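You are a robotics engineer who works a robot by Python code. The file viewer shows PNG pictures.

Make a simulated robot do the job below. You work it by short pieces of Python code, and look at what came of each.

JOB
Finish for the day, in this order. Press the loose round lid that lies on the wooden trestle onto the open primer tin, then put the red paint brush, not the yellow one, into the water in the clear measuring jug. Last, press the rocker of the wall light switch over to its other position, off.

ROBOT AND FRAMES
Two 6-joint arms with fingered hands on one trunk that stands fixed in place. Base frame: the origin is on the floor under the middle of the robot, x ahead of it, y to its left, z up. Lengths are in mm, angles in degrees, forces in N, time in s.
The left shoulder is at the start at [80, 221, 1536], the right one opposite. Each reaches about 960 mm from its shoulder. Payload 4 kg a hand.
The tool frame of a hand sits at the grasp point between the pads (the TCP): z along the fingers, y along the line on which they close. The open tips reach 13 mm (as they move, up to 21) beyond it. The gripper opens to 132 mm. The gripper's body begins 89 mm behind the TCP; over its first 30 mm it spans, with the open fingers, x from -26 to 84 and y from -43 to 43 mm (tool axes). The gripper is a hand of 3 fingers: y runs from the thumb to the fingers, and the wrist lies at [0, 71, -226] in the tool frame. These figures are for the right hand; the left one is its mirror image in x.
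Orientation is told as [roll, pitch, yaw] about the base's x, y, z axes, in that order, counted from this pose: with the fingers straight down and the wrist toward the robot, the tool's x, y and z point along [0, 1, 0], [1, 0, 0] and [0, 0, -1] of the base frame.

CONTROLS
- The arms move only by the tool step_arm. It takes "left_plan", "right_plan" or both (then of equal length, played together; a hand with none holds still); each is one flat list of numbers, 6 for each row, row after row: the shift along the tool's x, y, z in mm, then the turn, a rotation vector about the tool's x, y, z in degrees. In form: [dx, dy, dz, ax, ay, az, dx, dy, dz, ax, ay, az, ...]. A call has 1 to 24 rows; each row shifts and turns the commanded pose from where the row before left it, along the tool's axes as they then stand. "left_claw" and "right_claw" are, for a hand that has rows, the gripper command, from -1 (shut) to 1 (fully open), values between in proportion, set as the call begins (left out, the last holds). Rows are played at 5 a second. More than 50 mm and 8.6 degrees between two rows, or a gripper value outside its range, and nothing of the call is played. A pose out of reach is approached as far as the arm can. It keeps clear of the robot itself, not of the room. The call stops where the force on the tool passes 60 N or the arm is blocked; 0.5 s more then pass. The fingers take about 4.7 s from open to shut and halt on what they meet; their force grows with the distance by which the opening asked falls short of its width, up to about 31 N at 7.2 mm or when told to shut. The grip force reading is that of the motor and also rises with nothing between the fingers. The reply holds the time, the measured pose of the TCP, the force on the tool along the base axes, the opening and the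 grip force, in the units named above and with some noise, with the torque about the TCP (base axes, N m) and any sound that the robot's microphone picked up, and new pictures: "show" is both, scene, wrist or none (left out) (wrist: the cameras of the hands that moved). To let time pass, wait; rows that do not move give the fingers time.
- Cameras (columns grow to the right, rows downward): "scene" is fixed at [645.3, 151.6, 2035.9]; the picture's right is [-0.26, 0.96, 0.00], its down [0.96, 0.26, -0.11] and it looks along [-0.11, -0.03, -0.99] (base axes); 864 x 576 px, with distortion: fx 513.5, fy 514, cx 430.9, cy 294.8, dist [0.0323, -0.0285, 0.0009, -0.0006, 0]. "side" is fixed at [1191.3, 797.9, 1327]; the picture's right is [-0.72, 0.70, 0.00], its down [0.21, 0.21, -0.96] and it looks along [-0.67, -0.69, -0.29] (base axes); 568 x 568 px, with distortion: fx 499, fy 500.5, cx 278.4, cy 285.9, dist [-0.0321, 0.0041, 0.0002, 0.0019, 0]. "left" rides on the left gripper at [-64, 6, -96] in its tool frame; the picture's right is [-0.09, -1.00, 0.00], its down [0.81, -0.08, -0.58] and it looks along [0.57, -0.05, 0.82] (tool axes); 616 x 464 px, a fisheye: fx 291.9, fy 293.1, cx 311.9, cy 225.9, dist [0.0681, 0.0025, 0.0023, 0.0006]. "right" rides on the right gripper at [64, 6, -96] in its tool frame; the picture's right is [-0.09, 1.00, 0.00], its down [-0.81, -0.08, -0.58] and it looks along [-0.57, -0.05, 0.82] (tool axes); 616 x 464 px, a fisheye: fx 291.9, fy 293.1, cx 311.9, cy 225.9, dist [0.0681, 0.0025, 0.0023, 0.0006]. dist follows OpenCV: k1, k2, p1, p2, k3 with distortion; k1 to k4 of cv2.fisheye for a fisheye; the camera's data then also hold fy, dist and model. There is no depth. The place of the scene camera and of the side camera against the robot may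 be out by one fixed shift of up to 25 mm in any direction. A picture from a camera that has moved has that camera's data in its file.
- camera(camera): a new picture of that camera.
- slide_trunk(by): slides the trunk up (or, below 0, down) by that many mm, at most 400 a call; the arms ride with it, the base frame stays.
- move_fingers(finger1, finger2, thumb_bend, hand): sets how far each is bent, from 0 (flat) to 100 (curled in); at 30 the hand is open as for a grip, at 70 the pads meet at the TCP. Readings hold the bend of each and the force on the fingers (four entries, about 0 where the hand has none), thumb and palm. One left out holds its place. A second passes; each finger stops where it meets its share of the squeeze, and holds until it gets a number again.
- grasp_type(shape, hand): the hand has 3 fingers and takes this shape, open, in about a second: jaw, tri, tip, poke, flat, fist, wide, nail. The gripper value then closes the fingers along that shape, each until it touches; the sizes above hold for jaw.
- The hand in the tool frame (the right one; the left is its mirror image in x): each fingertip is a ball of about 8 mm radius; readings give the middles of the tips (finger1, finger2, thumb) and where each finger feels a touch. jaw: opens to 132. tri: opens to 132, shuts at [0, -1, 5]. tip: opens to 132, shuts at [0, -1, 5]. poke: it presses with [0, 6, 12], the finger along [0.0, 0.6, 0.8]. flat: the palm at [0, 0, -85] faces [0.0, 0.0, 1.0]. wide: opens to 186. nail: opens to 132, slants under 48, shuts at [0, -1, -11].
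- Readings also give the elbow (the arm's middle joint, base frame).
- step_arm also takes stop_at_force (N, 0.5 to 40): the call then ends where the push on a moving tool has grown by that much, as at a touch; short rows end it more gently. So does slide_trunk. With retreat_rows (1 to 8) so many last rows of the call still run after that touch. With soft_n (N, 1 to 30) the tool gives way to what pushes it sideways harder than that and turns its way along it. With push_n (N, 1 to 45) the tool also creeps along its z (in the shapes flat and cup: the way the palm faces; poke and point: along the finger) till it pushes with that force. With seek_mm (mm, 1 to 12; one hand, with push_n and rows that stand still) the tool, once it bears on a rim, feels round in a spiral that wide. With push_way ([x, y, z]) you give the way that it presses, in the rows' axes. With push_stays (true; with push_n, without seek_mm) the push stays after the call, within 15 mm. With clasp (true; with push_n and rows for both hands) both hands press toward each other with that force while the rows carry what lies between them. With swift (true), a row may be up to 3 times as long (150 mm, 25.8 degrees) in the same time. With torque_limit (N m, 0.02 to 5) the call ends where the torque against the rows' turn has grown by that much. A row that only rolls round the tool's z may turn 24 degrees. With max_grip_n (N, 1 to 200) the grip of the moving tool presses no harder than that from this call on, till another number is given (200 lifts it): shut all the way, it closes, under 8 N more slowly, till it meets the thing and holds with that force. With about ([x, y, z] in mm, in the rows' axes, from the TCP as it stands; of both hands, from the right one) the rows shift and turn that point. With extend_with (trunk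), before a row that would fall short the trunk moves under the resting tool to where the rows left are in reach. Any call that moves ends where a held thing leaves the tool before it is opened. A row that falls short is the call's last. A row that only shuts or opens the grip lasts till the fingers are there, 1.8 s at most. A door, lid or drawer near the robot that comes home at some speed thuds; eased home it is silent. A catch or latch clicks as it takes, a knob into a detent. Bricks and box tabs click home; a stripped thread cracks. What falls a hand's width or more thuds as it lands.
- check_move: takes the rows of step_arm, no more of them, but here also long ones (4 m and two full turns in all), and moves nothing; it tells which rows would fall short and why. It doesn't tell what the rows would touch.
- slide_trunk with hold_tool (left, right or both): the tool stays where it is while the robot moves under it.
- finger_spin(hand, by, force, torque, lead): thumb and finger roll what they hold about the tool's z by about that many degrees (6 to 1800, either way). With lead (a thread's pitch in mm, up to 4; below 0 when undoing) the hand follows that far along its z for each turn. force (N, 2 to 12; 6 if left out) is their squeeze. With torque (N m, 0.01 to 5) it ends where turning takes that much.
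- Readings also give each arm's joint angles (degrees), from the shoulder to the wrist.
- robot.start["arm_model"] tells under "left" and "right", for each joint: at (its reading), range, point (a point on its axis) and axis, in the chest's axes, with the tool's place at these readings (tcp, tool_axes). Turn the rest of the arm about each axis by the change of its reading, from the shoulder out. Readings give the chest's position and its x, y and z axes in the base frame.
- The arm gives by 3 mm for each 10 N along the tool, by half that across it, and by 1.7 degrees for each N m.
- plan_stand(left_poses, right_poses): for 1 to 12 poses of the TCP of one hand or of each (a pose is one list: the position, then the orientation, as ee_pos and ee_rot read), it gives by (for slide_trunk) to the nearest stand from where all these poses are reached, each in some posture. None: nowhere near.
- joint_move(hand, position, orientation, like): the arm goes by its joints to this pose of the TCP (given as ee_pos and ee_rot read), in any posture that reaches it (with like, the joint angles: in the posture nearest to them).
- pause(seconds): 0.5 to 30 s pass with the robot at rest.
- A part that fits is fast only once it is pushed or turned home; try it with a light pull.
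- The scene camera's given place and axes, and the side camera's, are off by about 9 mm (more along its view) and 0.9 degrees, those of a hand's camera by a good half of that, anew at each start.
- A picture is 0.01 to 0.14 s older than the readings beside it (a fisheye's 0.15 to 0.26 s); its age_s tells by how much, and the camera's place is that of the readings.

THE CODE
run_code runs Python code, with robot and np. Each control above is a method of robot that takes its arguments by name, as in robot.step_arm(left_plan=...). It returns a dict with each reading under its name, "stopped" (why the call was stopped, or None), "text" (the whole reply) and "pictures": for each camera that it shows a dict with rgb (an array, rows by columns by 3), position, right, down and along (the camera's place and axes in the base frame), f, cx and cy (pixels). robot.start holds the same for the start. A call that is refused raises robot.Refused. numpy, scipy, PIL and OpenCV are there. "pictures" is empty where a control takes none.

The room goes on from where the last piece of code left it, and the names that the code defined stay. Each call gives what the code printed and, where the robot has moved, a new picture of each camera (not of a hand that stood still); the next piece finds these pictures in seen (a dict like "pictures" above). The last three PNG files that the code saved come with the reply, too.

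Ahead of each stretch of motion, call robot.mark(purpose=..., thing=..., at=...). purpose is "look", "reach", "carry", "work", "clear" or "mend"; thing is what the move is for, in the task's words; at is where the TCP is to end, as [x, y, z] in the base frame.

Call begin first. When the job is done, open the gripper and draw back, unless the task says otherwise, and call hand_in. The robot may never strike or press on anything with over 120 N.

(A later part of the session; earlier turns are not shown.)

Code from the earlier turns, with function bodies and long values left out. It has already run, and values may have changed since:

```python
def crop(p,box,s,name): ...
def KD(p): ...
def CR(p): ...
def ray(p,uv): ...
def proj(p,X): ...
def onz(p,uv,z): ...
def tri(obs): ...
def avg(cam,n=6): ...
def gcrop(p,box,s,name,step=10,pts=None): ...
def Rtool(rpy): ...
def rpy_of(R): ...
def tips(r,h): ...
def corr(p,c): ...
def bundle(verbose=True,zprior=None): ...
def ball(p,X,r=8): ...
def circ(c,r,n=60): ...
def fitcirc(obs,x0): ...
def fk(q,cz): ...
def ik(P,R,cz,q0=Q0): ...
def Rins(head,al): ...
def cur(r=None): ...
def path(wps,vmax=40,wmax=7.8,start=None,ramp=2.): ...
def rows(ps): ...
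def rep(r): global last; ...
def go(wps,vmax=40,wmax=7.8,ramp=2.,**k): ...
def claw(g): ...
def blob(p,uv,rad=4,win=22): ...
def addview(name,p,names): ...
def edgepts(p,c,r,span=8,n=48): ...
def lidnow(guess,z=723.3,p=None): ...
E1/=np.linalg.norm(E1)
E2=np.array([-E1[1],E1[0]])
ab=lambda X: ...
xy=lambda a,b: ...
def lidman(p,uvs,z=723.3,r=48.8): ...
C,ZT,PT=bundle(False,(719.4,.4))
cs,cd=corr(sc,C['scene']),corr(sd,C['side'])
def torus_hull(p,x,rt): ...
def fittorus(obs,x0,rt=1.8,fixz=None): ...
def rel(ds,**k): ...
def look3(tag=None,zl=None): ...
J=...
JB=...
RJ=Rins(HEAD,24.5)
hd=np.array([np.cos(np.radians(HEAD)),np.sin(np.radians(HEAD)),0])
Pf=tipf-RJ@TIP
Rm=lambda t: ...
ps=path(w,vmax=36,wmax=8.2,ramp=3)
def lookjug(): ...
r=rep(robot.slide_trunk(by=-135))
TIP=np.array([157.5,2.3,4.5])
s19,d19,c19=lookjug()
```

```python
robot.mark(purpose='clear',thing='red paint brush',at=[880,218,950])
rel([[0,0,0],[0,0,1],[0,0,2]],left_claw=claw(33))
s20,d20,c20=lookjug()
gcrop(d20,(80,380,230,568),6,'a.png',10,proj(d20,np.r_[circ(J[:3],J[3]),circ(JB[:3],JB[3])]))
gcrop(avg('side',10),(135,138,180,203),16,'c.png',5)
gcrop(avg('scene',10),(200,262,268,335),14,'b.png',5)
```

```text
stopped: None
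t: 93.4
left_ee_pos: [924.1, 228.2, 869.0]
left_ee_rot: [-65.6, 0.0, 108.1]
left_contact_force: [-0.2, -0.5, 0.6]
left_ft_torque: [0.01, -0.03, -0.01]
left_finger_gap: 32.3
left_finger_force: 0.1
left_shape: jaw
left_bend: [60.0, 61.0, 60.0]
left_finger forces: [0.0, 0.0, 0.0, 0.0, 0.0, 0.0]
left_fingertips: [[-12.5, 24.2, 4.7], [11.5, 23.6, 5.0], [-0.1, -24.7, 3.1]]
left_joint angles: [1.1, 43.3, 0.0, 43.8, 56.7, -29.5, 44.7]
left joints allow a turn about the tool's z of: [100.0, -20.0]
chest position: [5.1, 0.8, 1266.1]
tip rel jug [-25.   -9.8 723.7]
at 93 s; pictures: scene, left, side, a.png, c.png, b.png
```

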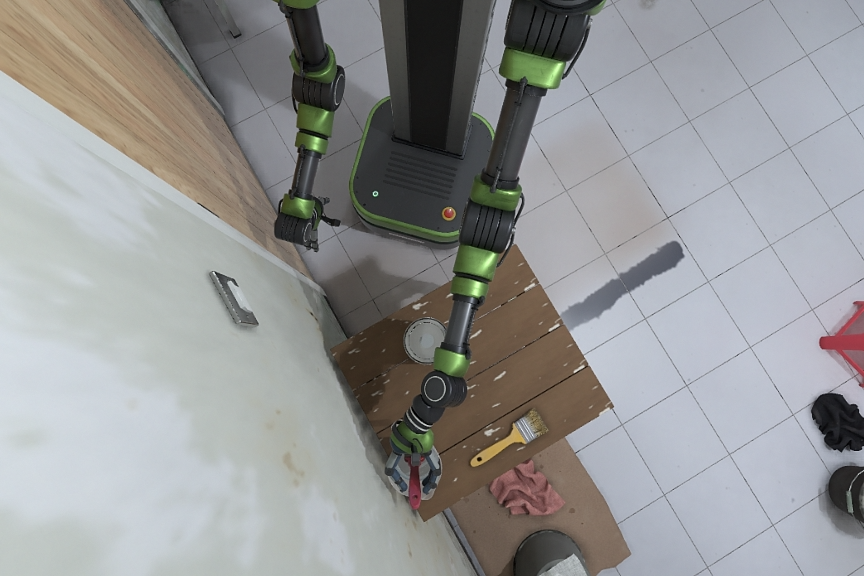

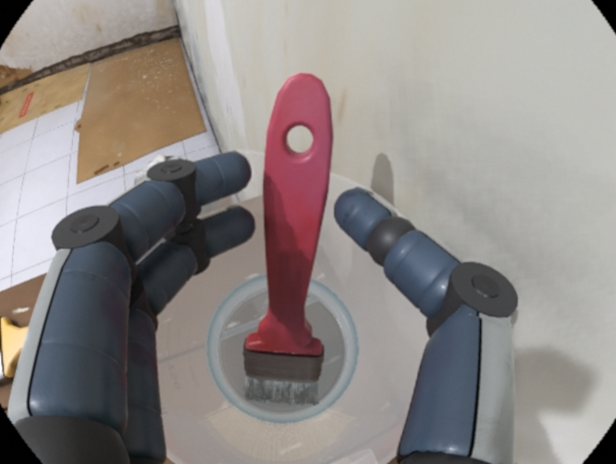

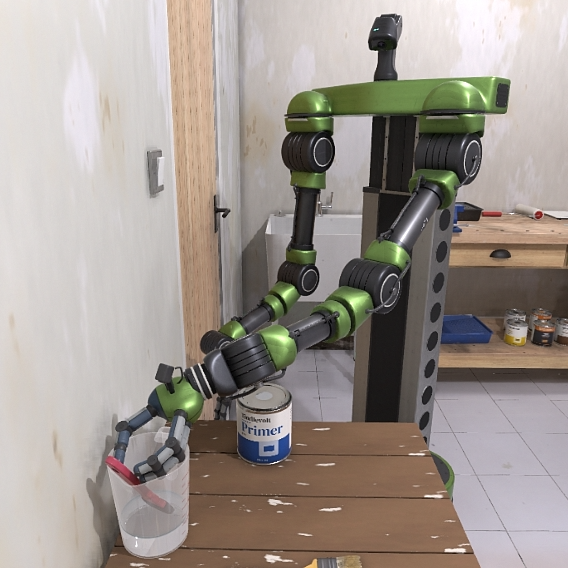

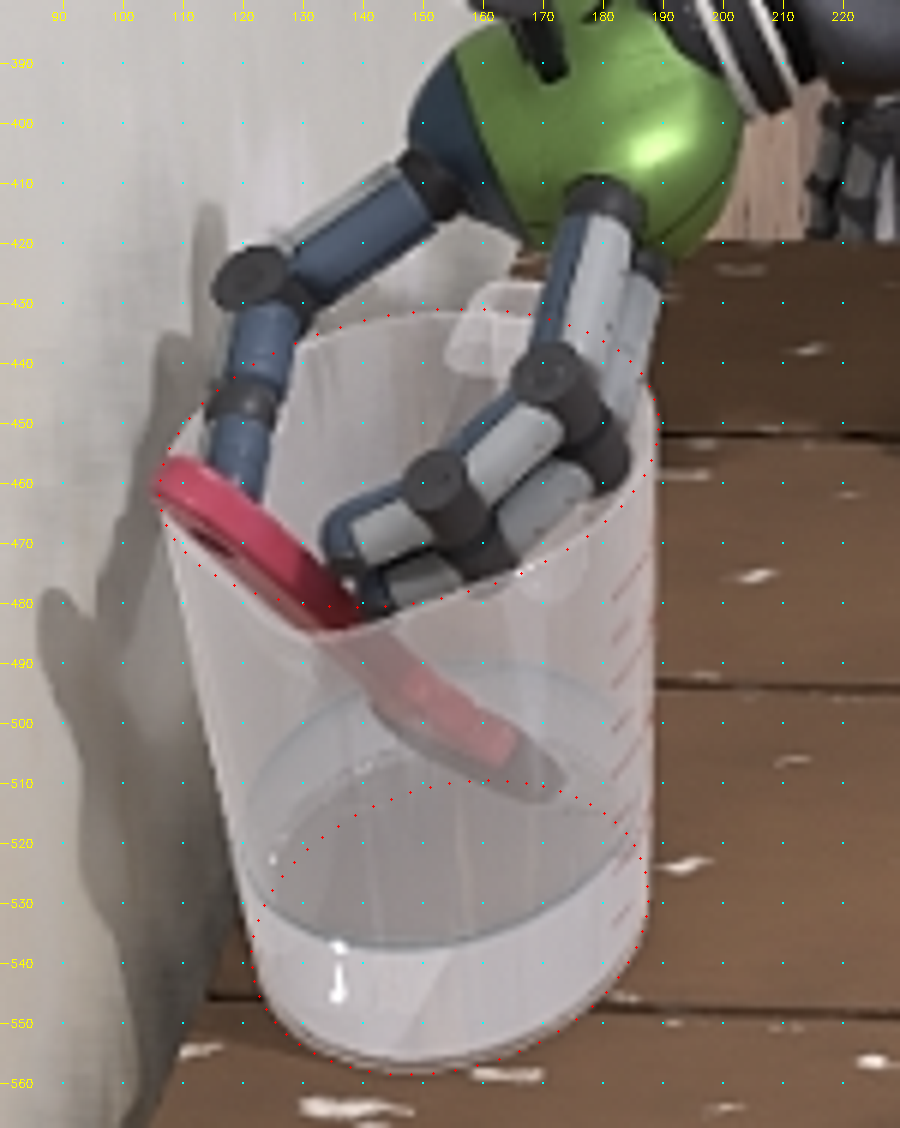

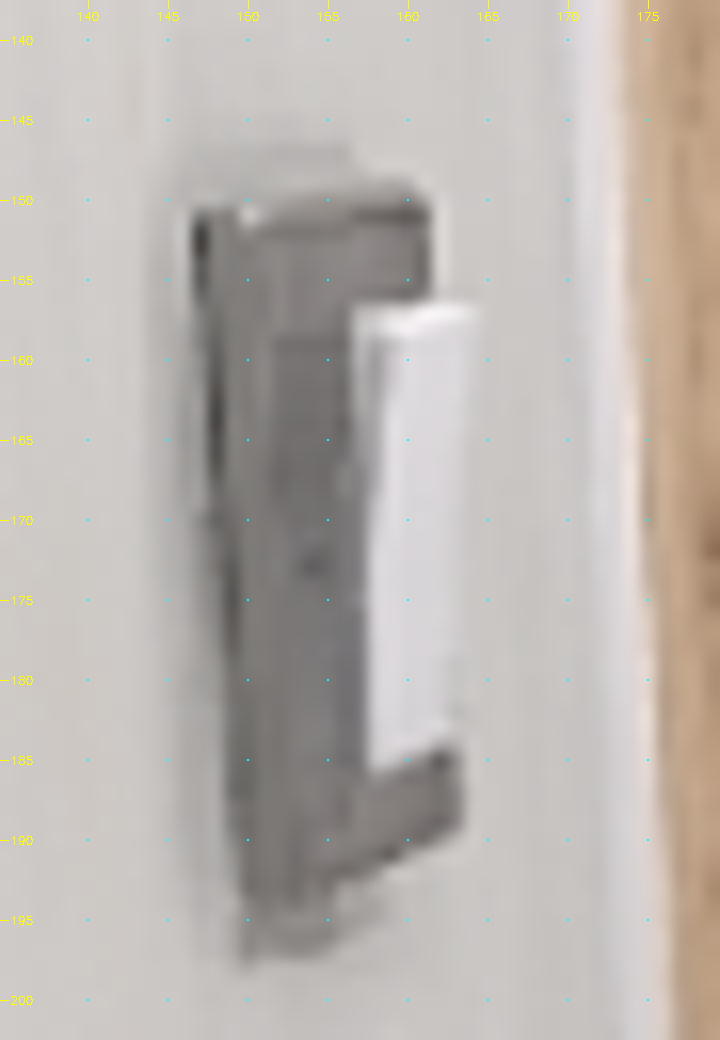

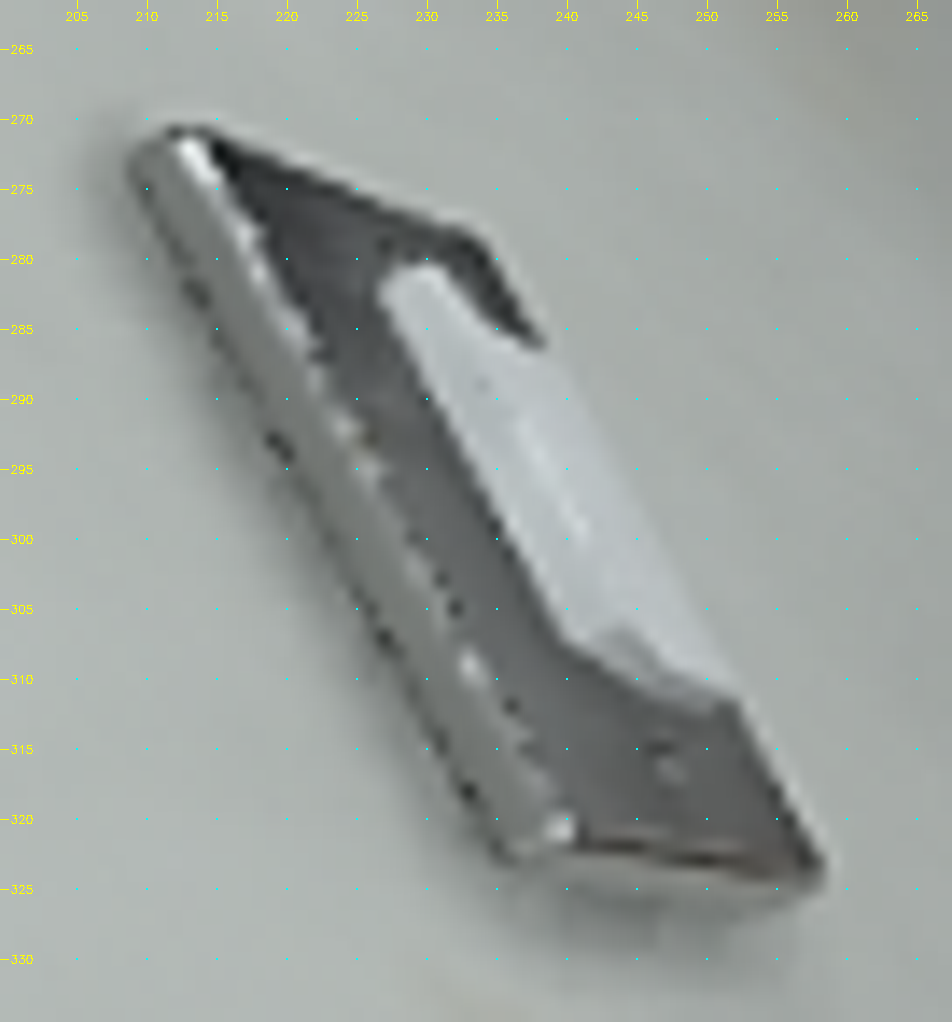

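```python
rn=tri([(cs,(243.7,306.5)),(cd,(159,157.8))]);rf=tri([(cs,(230.5,280.3)),(cd,(164.5,156.8))]);rb=tri([(cs,(252,311.5)),(cd,(158,185.7))])
print(rn,rf,rb)
D=np.r_[E1,0]
print('depth along press dir: top',rn[0]@D,rf[0]@D,'bottom',rb[0]@D,'plate',[PT[k]@D for k in ('sw_tn','sw_tf','sw_bn')])
SW=(rn[0]+rf[0])/2+[0,0,-10]+1.2*D;print(SW)
RS=Rins(-56,0); PK=np.array([0,2,4.5])+8.5*(RS.T@D)
Pst=SW-RS@PK-35*D
P1=cur()[0]+[0,0,62]-42*hd
w=[([770,150,1090],Rins(-12,14)),([640,0,1235],Rins(-46,3)),(Pst,RS)]
ps=path(w,vmax=38,ramp=3,start=(P1,RJ))
q=np.array([1,43,44,57,-29,45.])
for p_,R2 in ps:
    q,e=ik(p_,R2,1266,q);pts=fk(q,1266)[2];print(p_,'wall gap',round((SW-p_)@D+14),q,round(e,1),'elbow',pts[2],'wrist',pts[4])
print(robot.check_move(left_plan=rows([cur()]+ps))['text'])
```

```text
(array([ 653.8,  -93.9, 1269.4]), [0.1, 0.1]) (array([ 622.4, -124.1, 1269.5]), [0.1, 0.1]) (array([ 657.5,  -98.6, 1214.7]), [0.5, 0.5])
depth along press dir: top 528.9725158657039 528.1012480966488 bottom 534.9083430030419 plate [np.float64(541.2000571516901), np.float64(539.6071071230296), np.float64(540.0731785712849)]
[ 639.  -109.8 1259.5]
[884.2 215.2 931. ] wall gap 70 [ -0.2  34.9  68.7  37.5 -40.2  67.8] 0.0 elbow [325.8 220.3 980.8] wrist [ 667.   219.  1024.5]
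[880.9 214.1 935.9] wall gap 72 [ -0.   34.3  70.3  38.1 -41.4  67.2] 0.0 elbow [322.9 221.2 978.3] wrist [ 663.3  221.1 1028.3]
[871.  210.5 950.7] wall gap 76 [  0.6  32.8  74.8  40.  -44.9  65.7] 0.0 elbow [315.3 223.7 972. ] wrist [ 652.6  227.1 1039.7]
[854.6 203.5 975. ] wall gap 83 [  1.5  30.8  81.3  43.3 -50.5  63.5] 0.0 elbow [304.9 227.3 964.1] wrist [ 635.7  236.1 1058.3]
[ 834.7  193.3 1003.6] wall gap 90 [  2.6  29.2  87.9  47.2 -56.7  61.3] 0.0 elbow [295.9 231.  957.6] wrist [ 617.1  245.5 1079.9]
[ 814.8  181.4 1031.4] wall gap 95 [  3.5  28.1  93.4  51.1 -62.4  59.5] 0.0 elbow [290.  234.2 953.8] wrist [ 600.5  253.2 1100.8]
[ 794.7  168.1 1058.4] wall gap 100 [  4.3  27.6  98.1  55.1 -67.8  58.1] 0.0 elbow [287.  236.9 951.9] wrist [ 585.8  259.4 1121. ]
[ 774.4  153.3 1084.5] wall gap 104 [  4.9  27.5 102.   59.2 -72.9  57.1] 0.0 elbow [286.5 239.1 951.6] wrist [ 573.   263.9 1140.5]
[ 754.1  137.1 1109.7] wall gap 107 [  5.3  27.8 105.2  63.4 -77.1  57.1] 0.0 elbow [287.9 240.6 952.7] wrist [ 562.1  266.1 1158.9]
[ 734.3  119.  1134. ] wall gap 108 [  5.2  28.4 108.   67.3 -80.4  57.8] 0.0 elbow [291.2 240.6 954.9] wrist [ 553.   264.7 1176.7]
[ 714.9   99.1 1157.3] wall gap 108 [  4.8  29.3 110.2  71.  -83.2  58.6] 0.0 elbow [295.8 239.2 958. ] wrist [ 545.6  260.1 1193.7]
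[ 695.9   77.6 1179.3] wall gap 106 [  3.9  30.3 112.   74.6 -85.3  59.5] 0.0 elbow [301.6 236.4 961.9] wrist [ 539.9  252.6 1209.6]
[ 677.3   54.3 1199.8] wall gap 103 [  2.6  31.4 113.3  77.9 -87.   60.2] 0.0 elbow [307.9 231.8 966.5] wrist [ 535.9  242.3 1224. ]
[ 659.    29.1 1218.3] wall gap 98 [  1.   32.7 113.9  81.1 -88.2  60.5] 0.0 elbow [314.5 225.2 971.5] wrist [ 533.9  228.9 1236.5]
[ 641.1    1.8 1234.1] wall gap 91 [ -1.1  33.9 114.   84.2 -89.1  60.1] 0.0 elbow [320.7 216.6 976.5] wrist [ 534.2  212.4 1246.3]
[ 624.9  -28.1 1246.4] wall gap 82 [ -3.9  34.8 113.9  85.9 -89.1  60.1] 0.0 elbow [324.9 204.5 980.5] wrist [ 534.   190.1 1253.4]
[ 613.   -54.7 1254.4] wall gap 71 [ -6.6  35.6 113.3  86.9 -88.8  59.6] 0.0 elbow [327.7 192.6 983.9] wrist [ 535.   168.5 1257.4]
[ 606.2  -71.  1258.3] wall gap 65 [ -8.3  36.1 112.7  87.4 -88.6  59. ] 0.0 elbow [329.  185.  985.9] wrist [ 536.1  154.8 1259. ]
[ 604.   -76.5 1259.5] wall gap 62 [ -8.9  36.2 112.5  87.6 -88.5  58.8] 0.0 elbow [329.4 182.4 986.6] wrist [ 536.5  150.1 1259.4]
every row is in reach
left fingertips at the last pose, as now bent (base frame): [[626.0, -66.0, 1272.0], [626.0, -66.0, 1248.0], [585.0, -91.0, 1260.0]]
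at 93 s; pictures: scene, side
```

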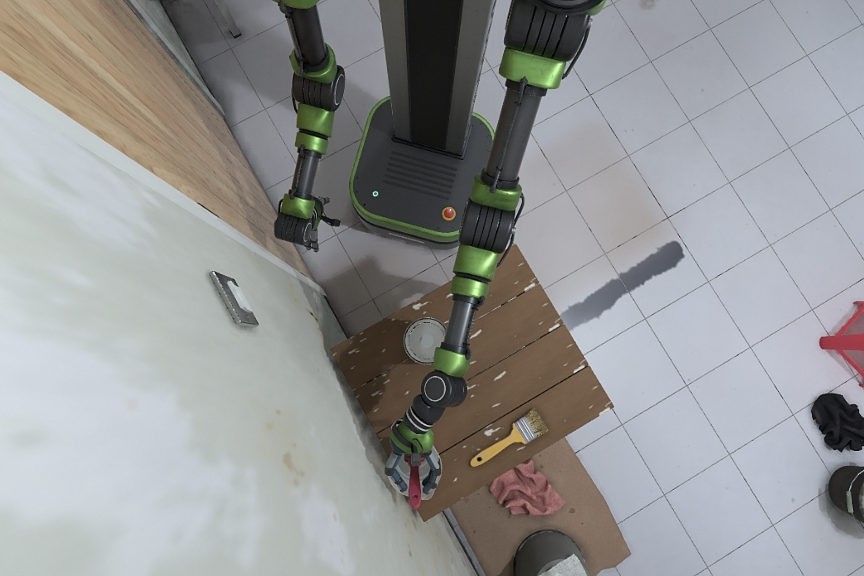

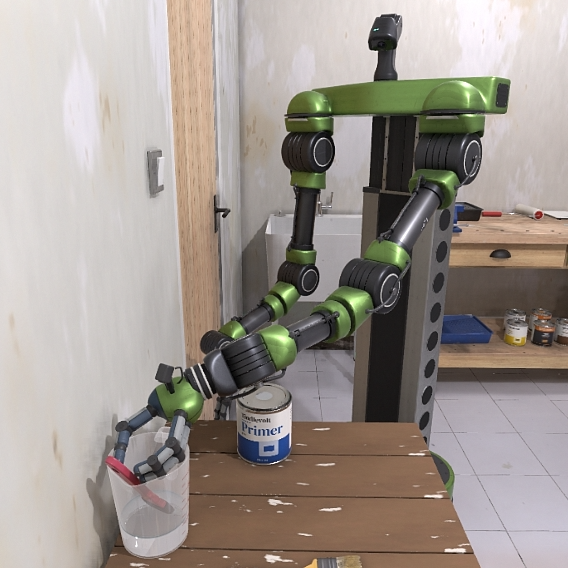

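```python
robot.mark(purpose='clear',thing='red paint brush',at=[float(v) for v in P1])
go([(P1,RJ)],vmax=20,ramp=2)
robot.mark(purpose='reach',thing='rocker of the wall light switch',at=[float(v) for v in Pst])
go(w,vmax=38,ramp=3)
rep(robot.grasp_type(shape='poke',hand='left'))
A21={c:avg(c,4) for c in ['scene','side','left']}
c21=corr(A21['left'],C['left'])
gcrop(c21,(150,20,450,300),4,'a.png',20,proj(c21,np.array([rn[0],rf[0],rb[0],SW])))
gcrop(A21['side'],(125,100,265,220),8,'b.png',10)
gcrop(A21['scene'],(195,215,395,345),6,'c.png',10)
```

```text
rows 6
stopped: None
t: 95.1
left_ee_pos: [883.4, 216.7, 933.3]
left_ee_rot: [-65.6, 0.0, 108.1]
left_contact_force: [0.0, 0.9, 0.0]
left_ft_torque: [-0.01, 0.0, 0.03]
left_finger_gap: 31.6
left_finger_force: 0.1
left_shape: jaw
left_bend: [60.0, 60.0, 61.0]
left_finger forces: [0.0, 0.0, 0.1, 0.0, 0.0, 0.1]
left_fingertips: [[-12.5, 24.2, 4.7], [11.5, 23.6, 5.0], [0.0, -26.1, 3.9]]
left_joint angles: [-0.1, 34.4, 0.0, 70.1, 37.1, -40.7, 68.4]
left joints allow a turn about the tool's z of: [300.0, -50.0]
chest position: [4.8, 0.8, 1266.1]
rows 18
stopped: None
t: 99.4
left_ee_pos: [604.1, -75.2, 1259.7]
left_ee_rot: [-89.9, 0.0, 33.9]
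left_contact_force: [1.2, -0.2, -0.3]
left_ft_torque: [0.0, 0.0, -0.02]
left_finger_gap: 31.7
left_finger_force: 0.1
left_shape: jaw
left_bend: [60.0, 60.0, 61.0]
left_finger forces: [0.0, 0.1, 0.1, 0.0, 0.1, 0.0]
left_fingertips: [[-12.5, 24.2, 4.7], [11.5, 23.6, 5.0], [0.0, -26.1, 3.9]]
left_joint angles: [-8.6, 36.3, 0.0, 113.1, 87.7, -88.8, 59.4]
left joints allow a turn about the tool's z of: [60.0, -110.0]
chest position: [2.6, -0.7, 1265.8]
stopped: None
t: 101.0
left_ee_pos: [604.0, -75.3, 1259.6]
left_ee_rot: [-89.7, 0.0, 33.8]
left_contact_force: [-0.5, -0.5, 0.0]
left_ft_torque: [0.01, -0.01, 0.01]
left_finger_gap: 0.1
left_finger_force: 0.1
left_shape: poke
left_bend: [75.0, 74.0, 80.0]
left_finger forces: [0.0, 0.0, 0.0, 0.0, 0.0, 0.0]
left_fingertips: [[-11.8, 13.1, -20.8], [12.3, 13.3, -21.2], [0.2, 23.8, -14.1]]
left_joint angles: [-8.6, 36.3, 0.0, 113.1, 87.8, -88.9, 59.4]
chest position: [2.5, -0.7, 1265.8]
at 101 s; pictures: scene, left, side, a.png, b.png, c.png
```

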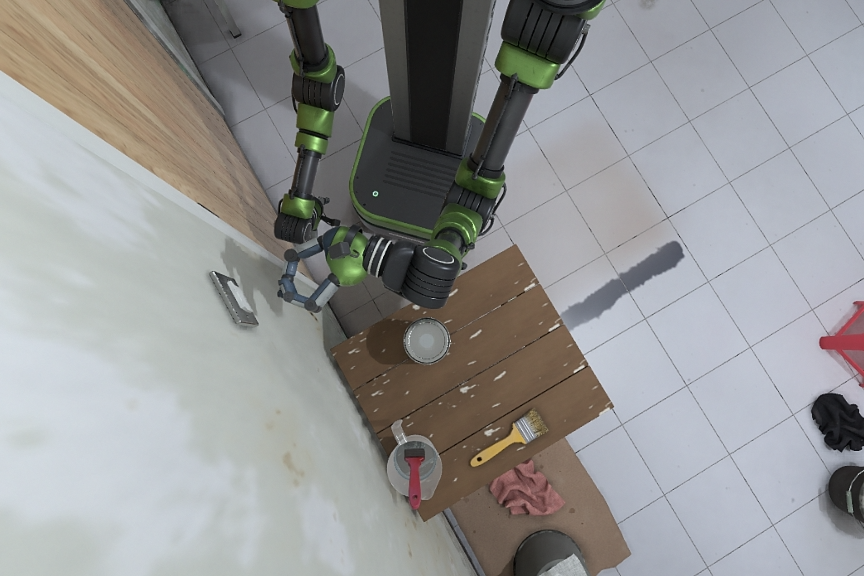

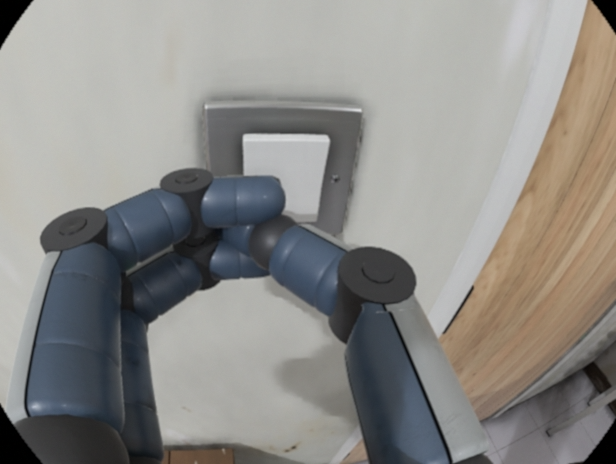

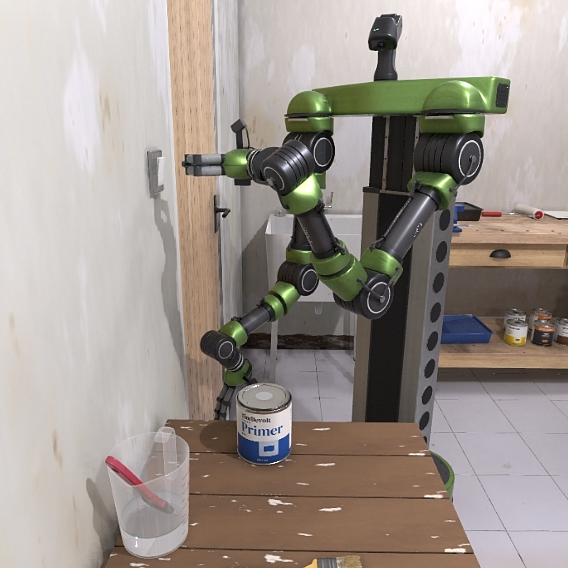

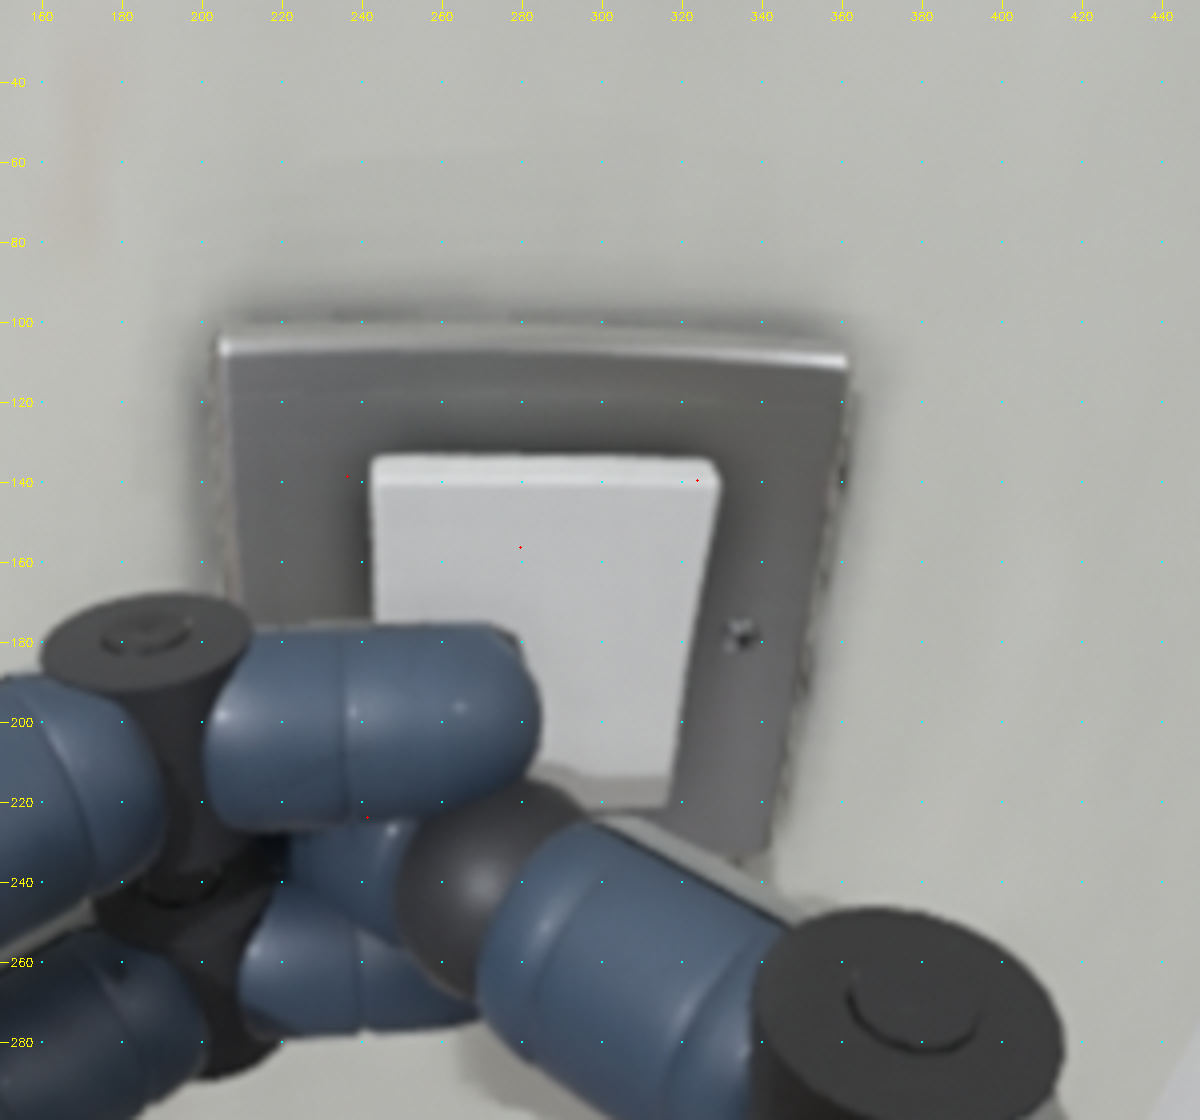

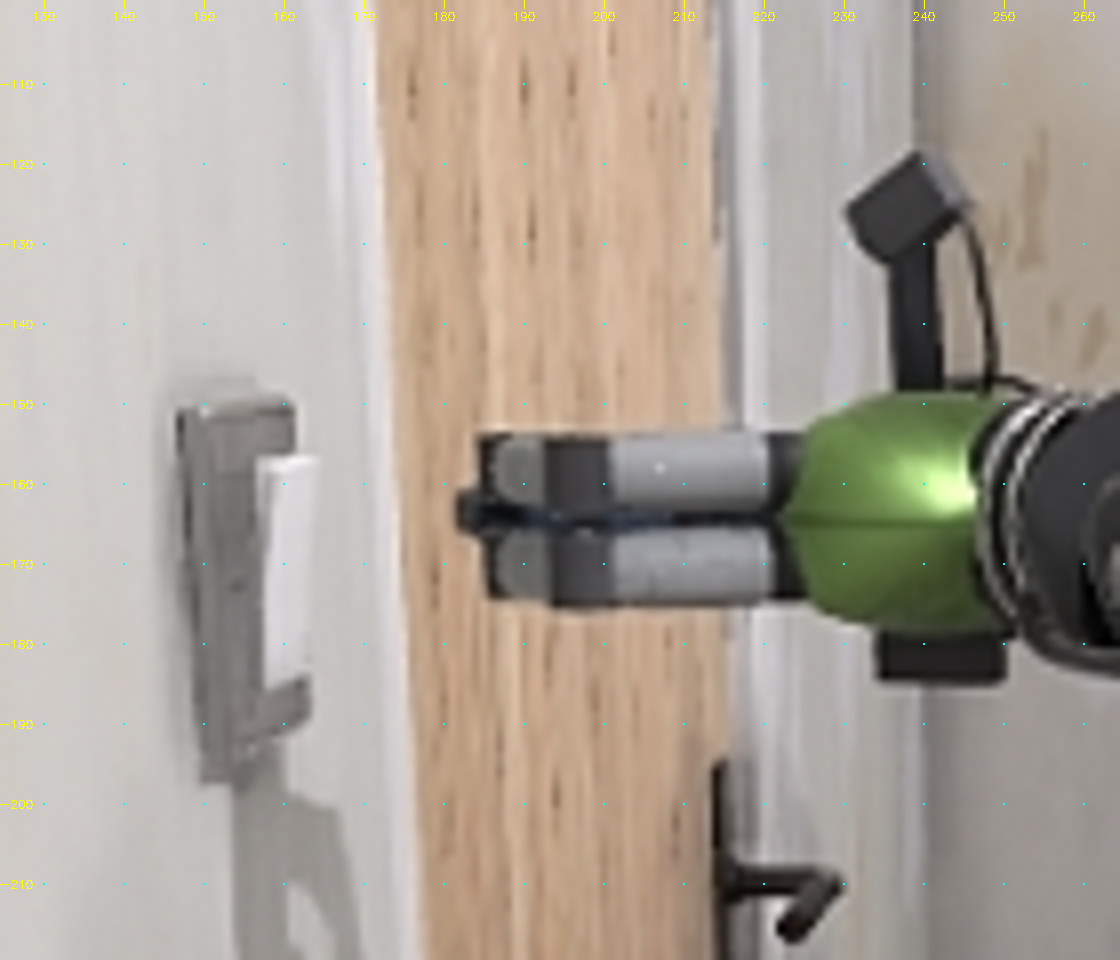

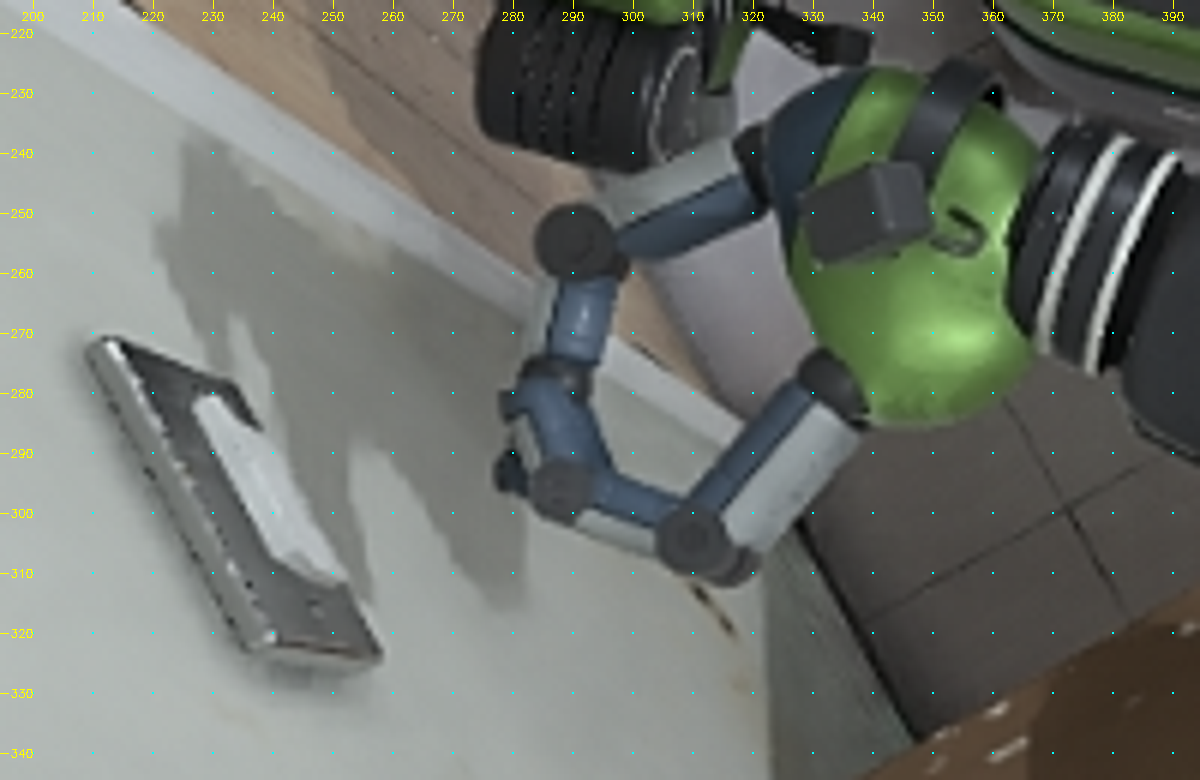

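```python
SW2=SW-3*np.r_[E2,0]+[0,0,1.5]
PK=np.array([0.2,23.8,-14.1])+9*(RS.T@D)
Pc=SW2-RS@PK; print(Pc,cur()[0])
robot.mark(purpose='work',thing='rocker of the wall light switch',at=[float(v) for v in Pc+5*D])
go([(Pc-12*D,RS)],vmax=16,ramp=2)
rel([3*D]*2+[1.5*D]*13,stop_at_force=9)
A22={c:avg(c,4) for c in ['scene','side','left']}
gcrop(A22['side'],(130,130,210,210),12,'b.png',10)
gcrop(A22['scene'],(195,245,315,345),8,'c.png',10)
```

```text
[ 618.6 -130.6 1261.2] [ 604.   -75.3 1259.6]
rows 5
stopped: None
t: 103.4
left_ee_pos: [610.4, -121.4, 1259.8]
left_ee_rot: [-90.3, 0.1, 33.8]
left_contact_force: [0.0, -1.2, 0.4]
left_ft_torque: [-0.01, -0.03, 0.04]
left_finger_gap: 0.1
left_finger_force: 0.1
left_shape: poke
left_bend: [75.0, 74.0, 86.0]
left_finger forces: [0.1, 0.0, 0.0, 0.1, 0.0, 0.1]
left_fingertips: [[-12.2, 15.5, -23.0], [11.5, 15.4, -22.3], [0.1, 25.1, -16.8]]
left_joint angles: [-14.1, 37.6, 0.0, 109.9, 83.5, -85.5, 57.6]
left joints allow a turn about the tool's z of: [240.0, -100.0]
chest position: [2.6, -0.9, 1265.8]
stopped: stopped in row 15 (left hand): the force on the tool changed by as much as was asked; the commanded pose now lies on the row's line, as far along as the tool got
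t: 107.0
left_ee_pos: [624.1, -134.4, 1260.4]
left_ee_rot: [-90.3, 0.1, 34.2]
left_contact_force: [-2.0, 2.8, 1.3]
left_ft_torque: [0.02, 0.01, 0.09]
left_finger_gap: 0.1
left_finger_force: 0.1
left_shape: poke
left_bend: [74.0, 74.0, 87.0]
left_finger forces: [0.1, 0.1, 0.0, 0.1, 0.0, 0.1]
left_fingertips: [[-12.3, 16.0, -23.6], [12.8, 15.8, -23.9], [-0.3, 25.8, -18.1]]
left_joint angles: [-15.3, 39.3, 0.0, 106.4, 82.3, -84.4, 55.8]
left joints allow a turn about the tool's z of: [240.0, -100.0]
chest position: [3.2, 0.2, 1265.2]
heard: click
stopped in row 15 (left hand): the force on the tool changed by as much as was asked; the commanded pose now lies on the row's line, as far along as the tool got
at 107 s; pictures: scene, left, side, b.png, c.png
```

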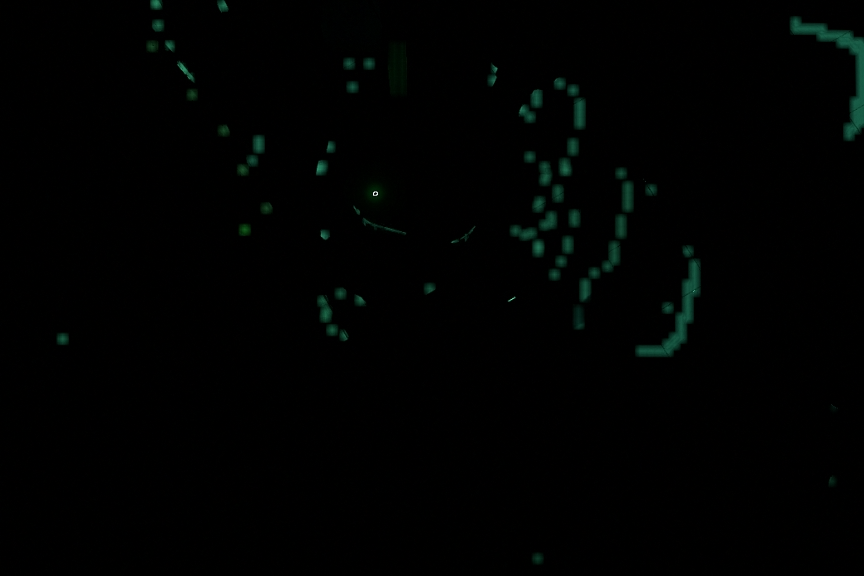

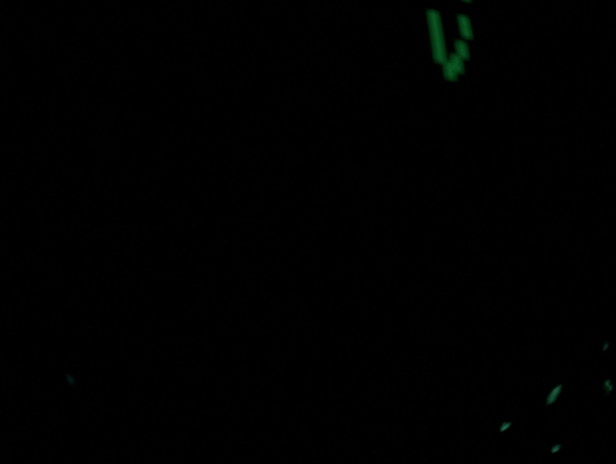

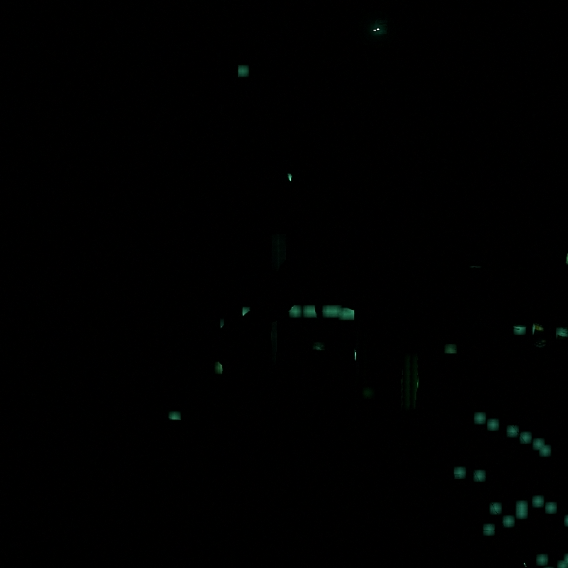

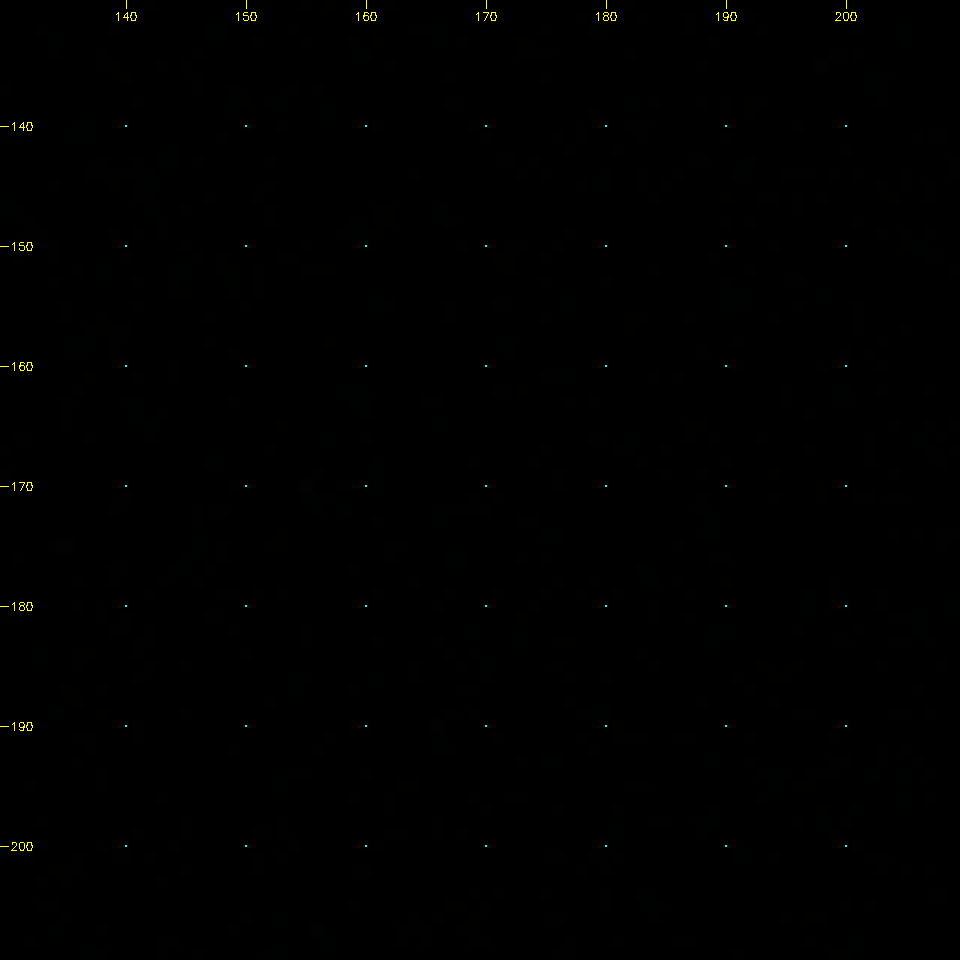

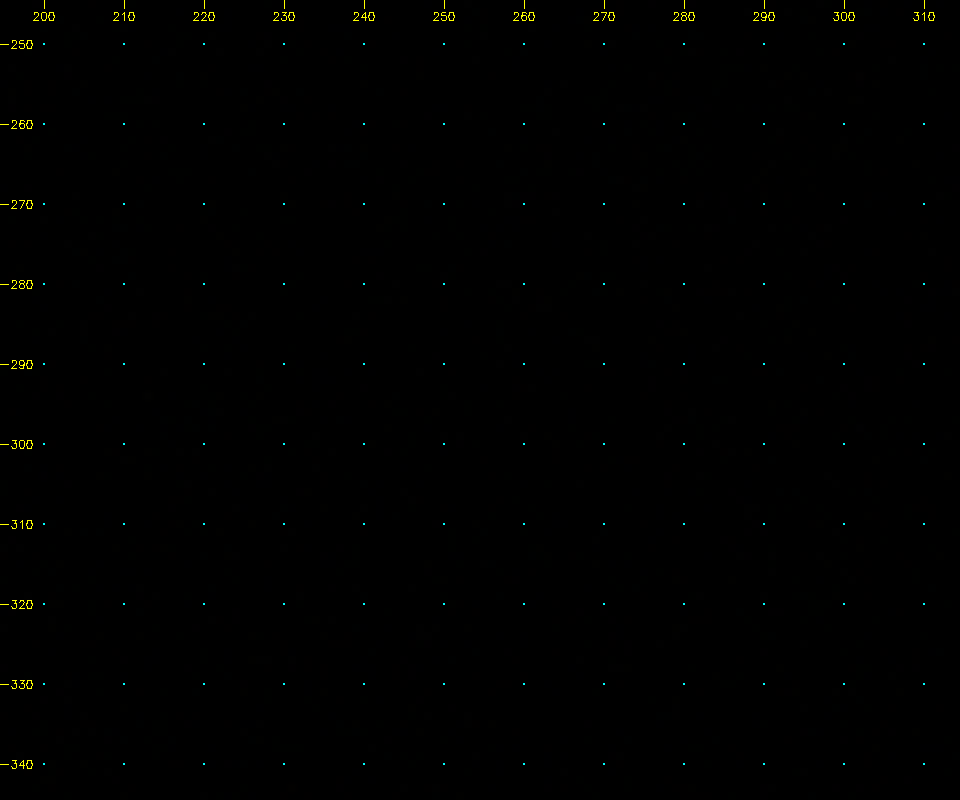

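```python
Pe=cur()[0]-140*D
print(ik(Pe,RS,1266,np.array([-15,39,106,82,-84,56.])))
robot.mark(purpose='clear',thing='rocker of the wall light switch',at=[float(v) for v in Pe])
go([(Pe,RS)],vmax=28,ramp=2)
r=rep(robot.grasp_type(shape='jaw',hand='left')); print(r['right_contact_force'])
```

```text
(array([ -4.6,  29.1, 128.9,  91.3, -90.5,  68.1]), np.float64(9.976381266082733e-13))
rows 7
stopped: None
t: 109.1
left_ee_pos: [526.4, -35.0, 1261.1]
left_ee_rot: [-90.4, 0.2, 34.0]
left_contact_force: [-0.4, 0.3, -0.3]
left_ft_torque: [0.0, -0.02, -0.01]
left_finger_gap: 0.1
left_finger_force: 0.1
left_shape: poke
left_bend: [74.0, 74.0, 86.0]
left_finger forces: [0.0, 0.0, 0.0, 0.1, 0.1, 0.0]
left_fingertips: [[-12.3, 16.0, -23.6], [12.8, 15.8, -23.9], [-0.3, 25.8, -18.1]]
left_joint angles: [-4.5, 29.0, 0.0, 129.2, 91.5, -90.3, 68.1]
left joints allow a turn about the tool's z of: [40.0, -100.0]
chest position: [3.5, 0.1, 1265.2]
stopped: None
t: 110.0
left_ee_pos: [526.6, -35.0, 1261.0]
left_ee_rot: [-90.4, 0.2, 34.0]
left_contact_force: [-0.8, 0.3, 1.2]
left_ft_torque: [0.0, 0.05, 0.01]
left_finger_gap: 131.9
left_finger_force: 0.1
left_shape: jaw
left_bend: [30.0, 30.0, 23.0]
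left_finger forces: [0.0, 0.0, 0.0, 0.1, 0.0, 0.0]
left_fingertips: [[-11.8, 74.0, 5.2], [12.2, 72.9, 6.8], [0.2, -73.8, 4.3]]
left_joint angles: [-4.5, 29.0, 0.0, 129.2, 91.5, -90.3, 68.1]
chest position: [3.6, 0.1, 1265.2]
[-0.2, -0.2, -0.6]
at 110 s; pictures: scene, left, side
```

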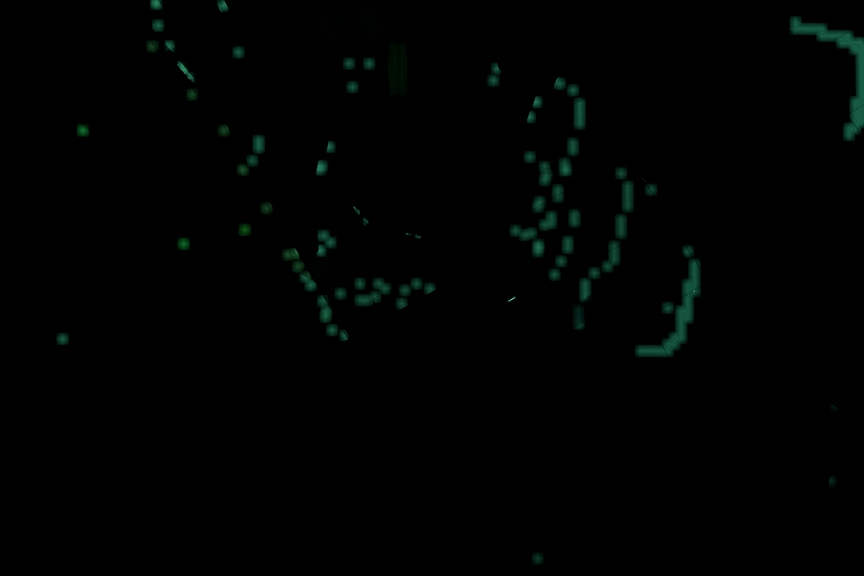

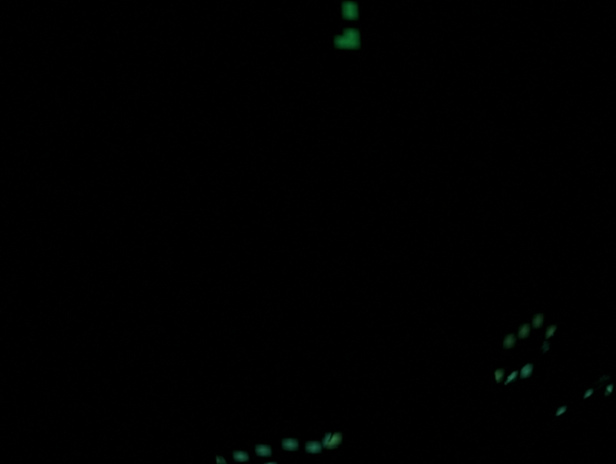

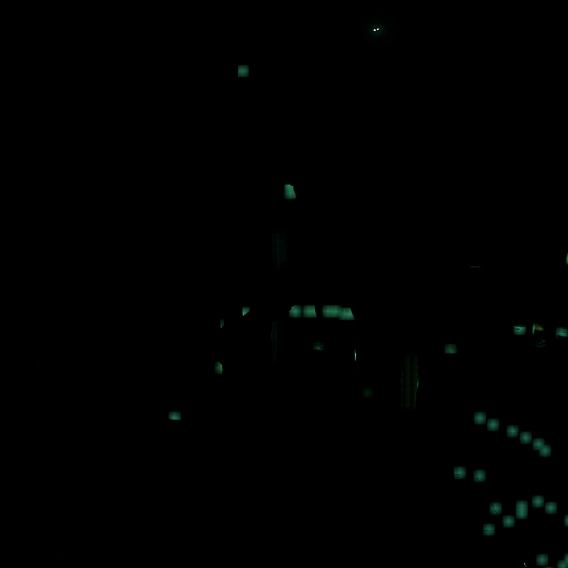

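Request:
hand_in()

```text
Handed in.
```

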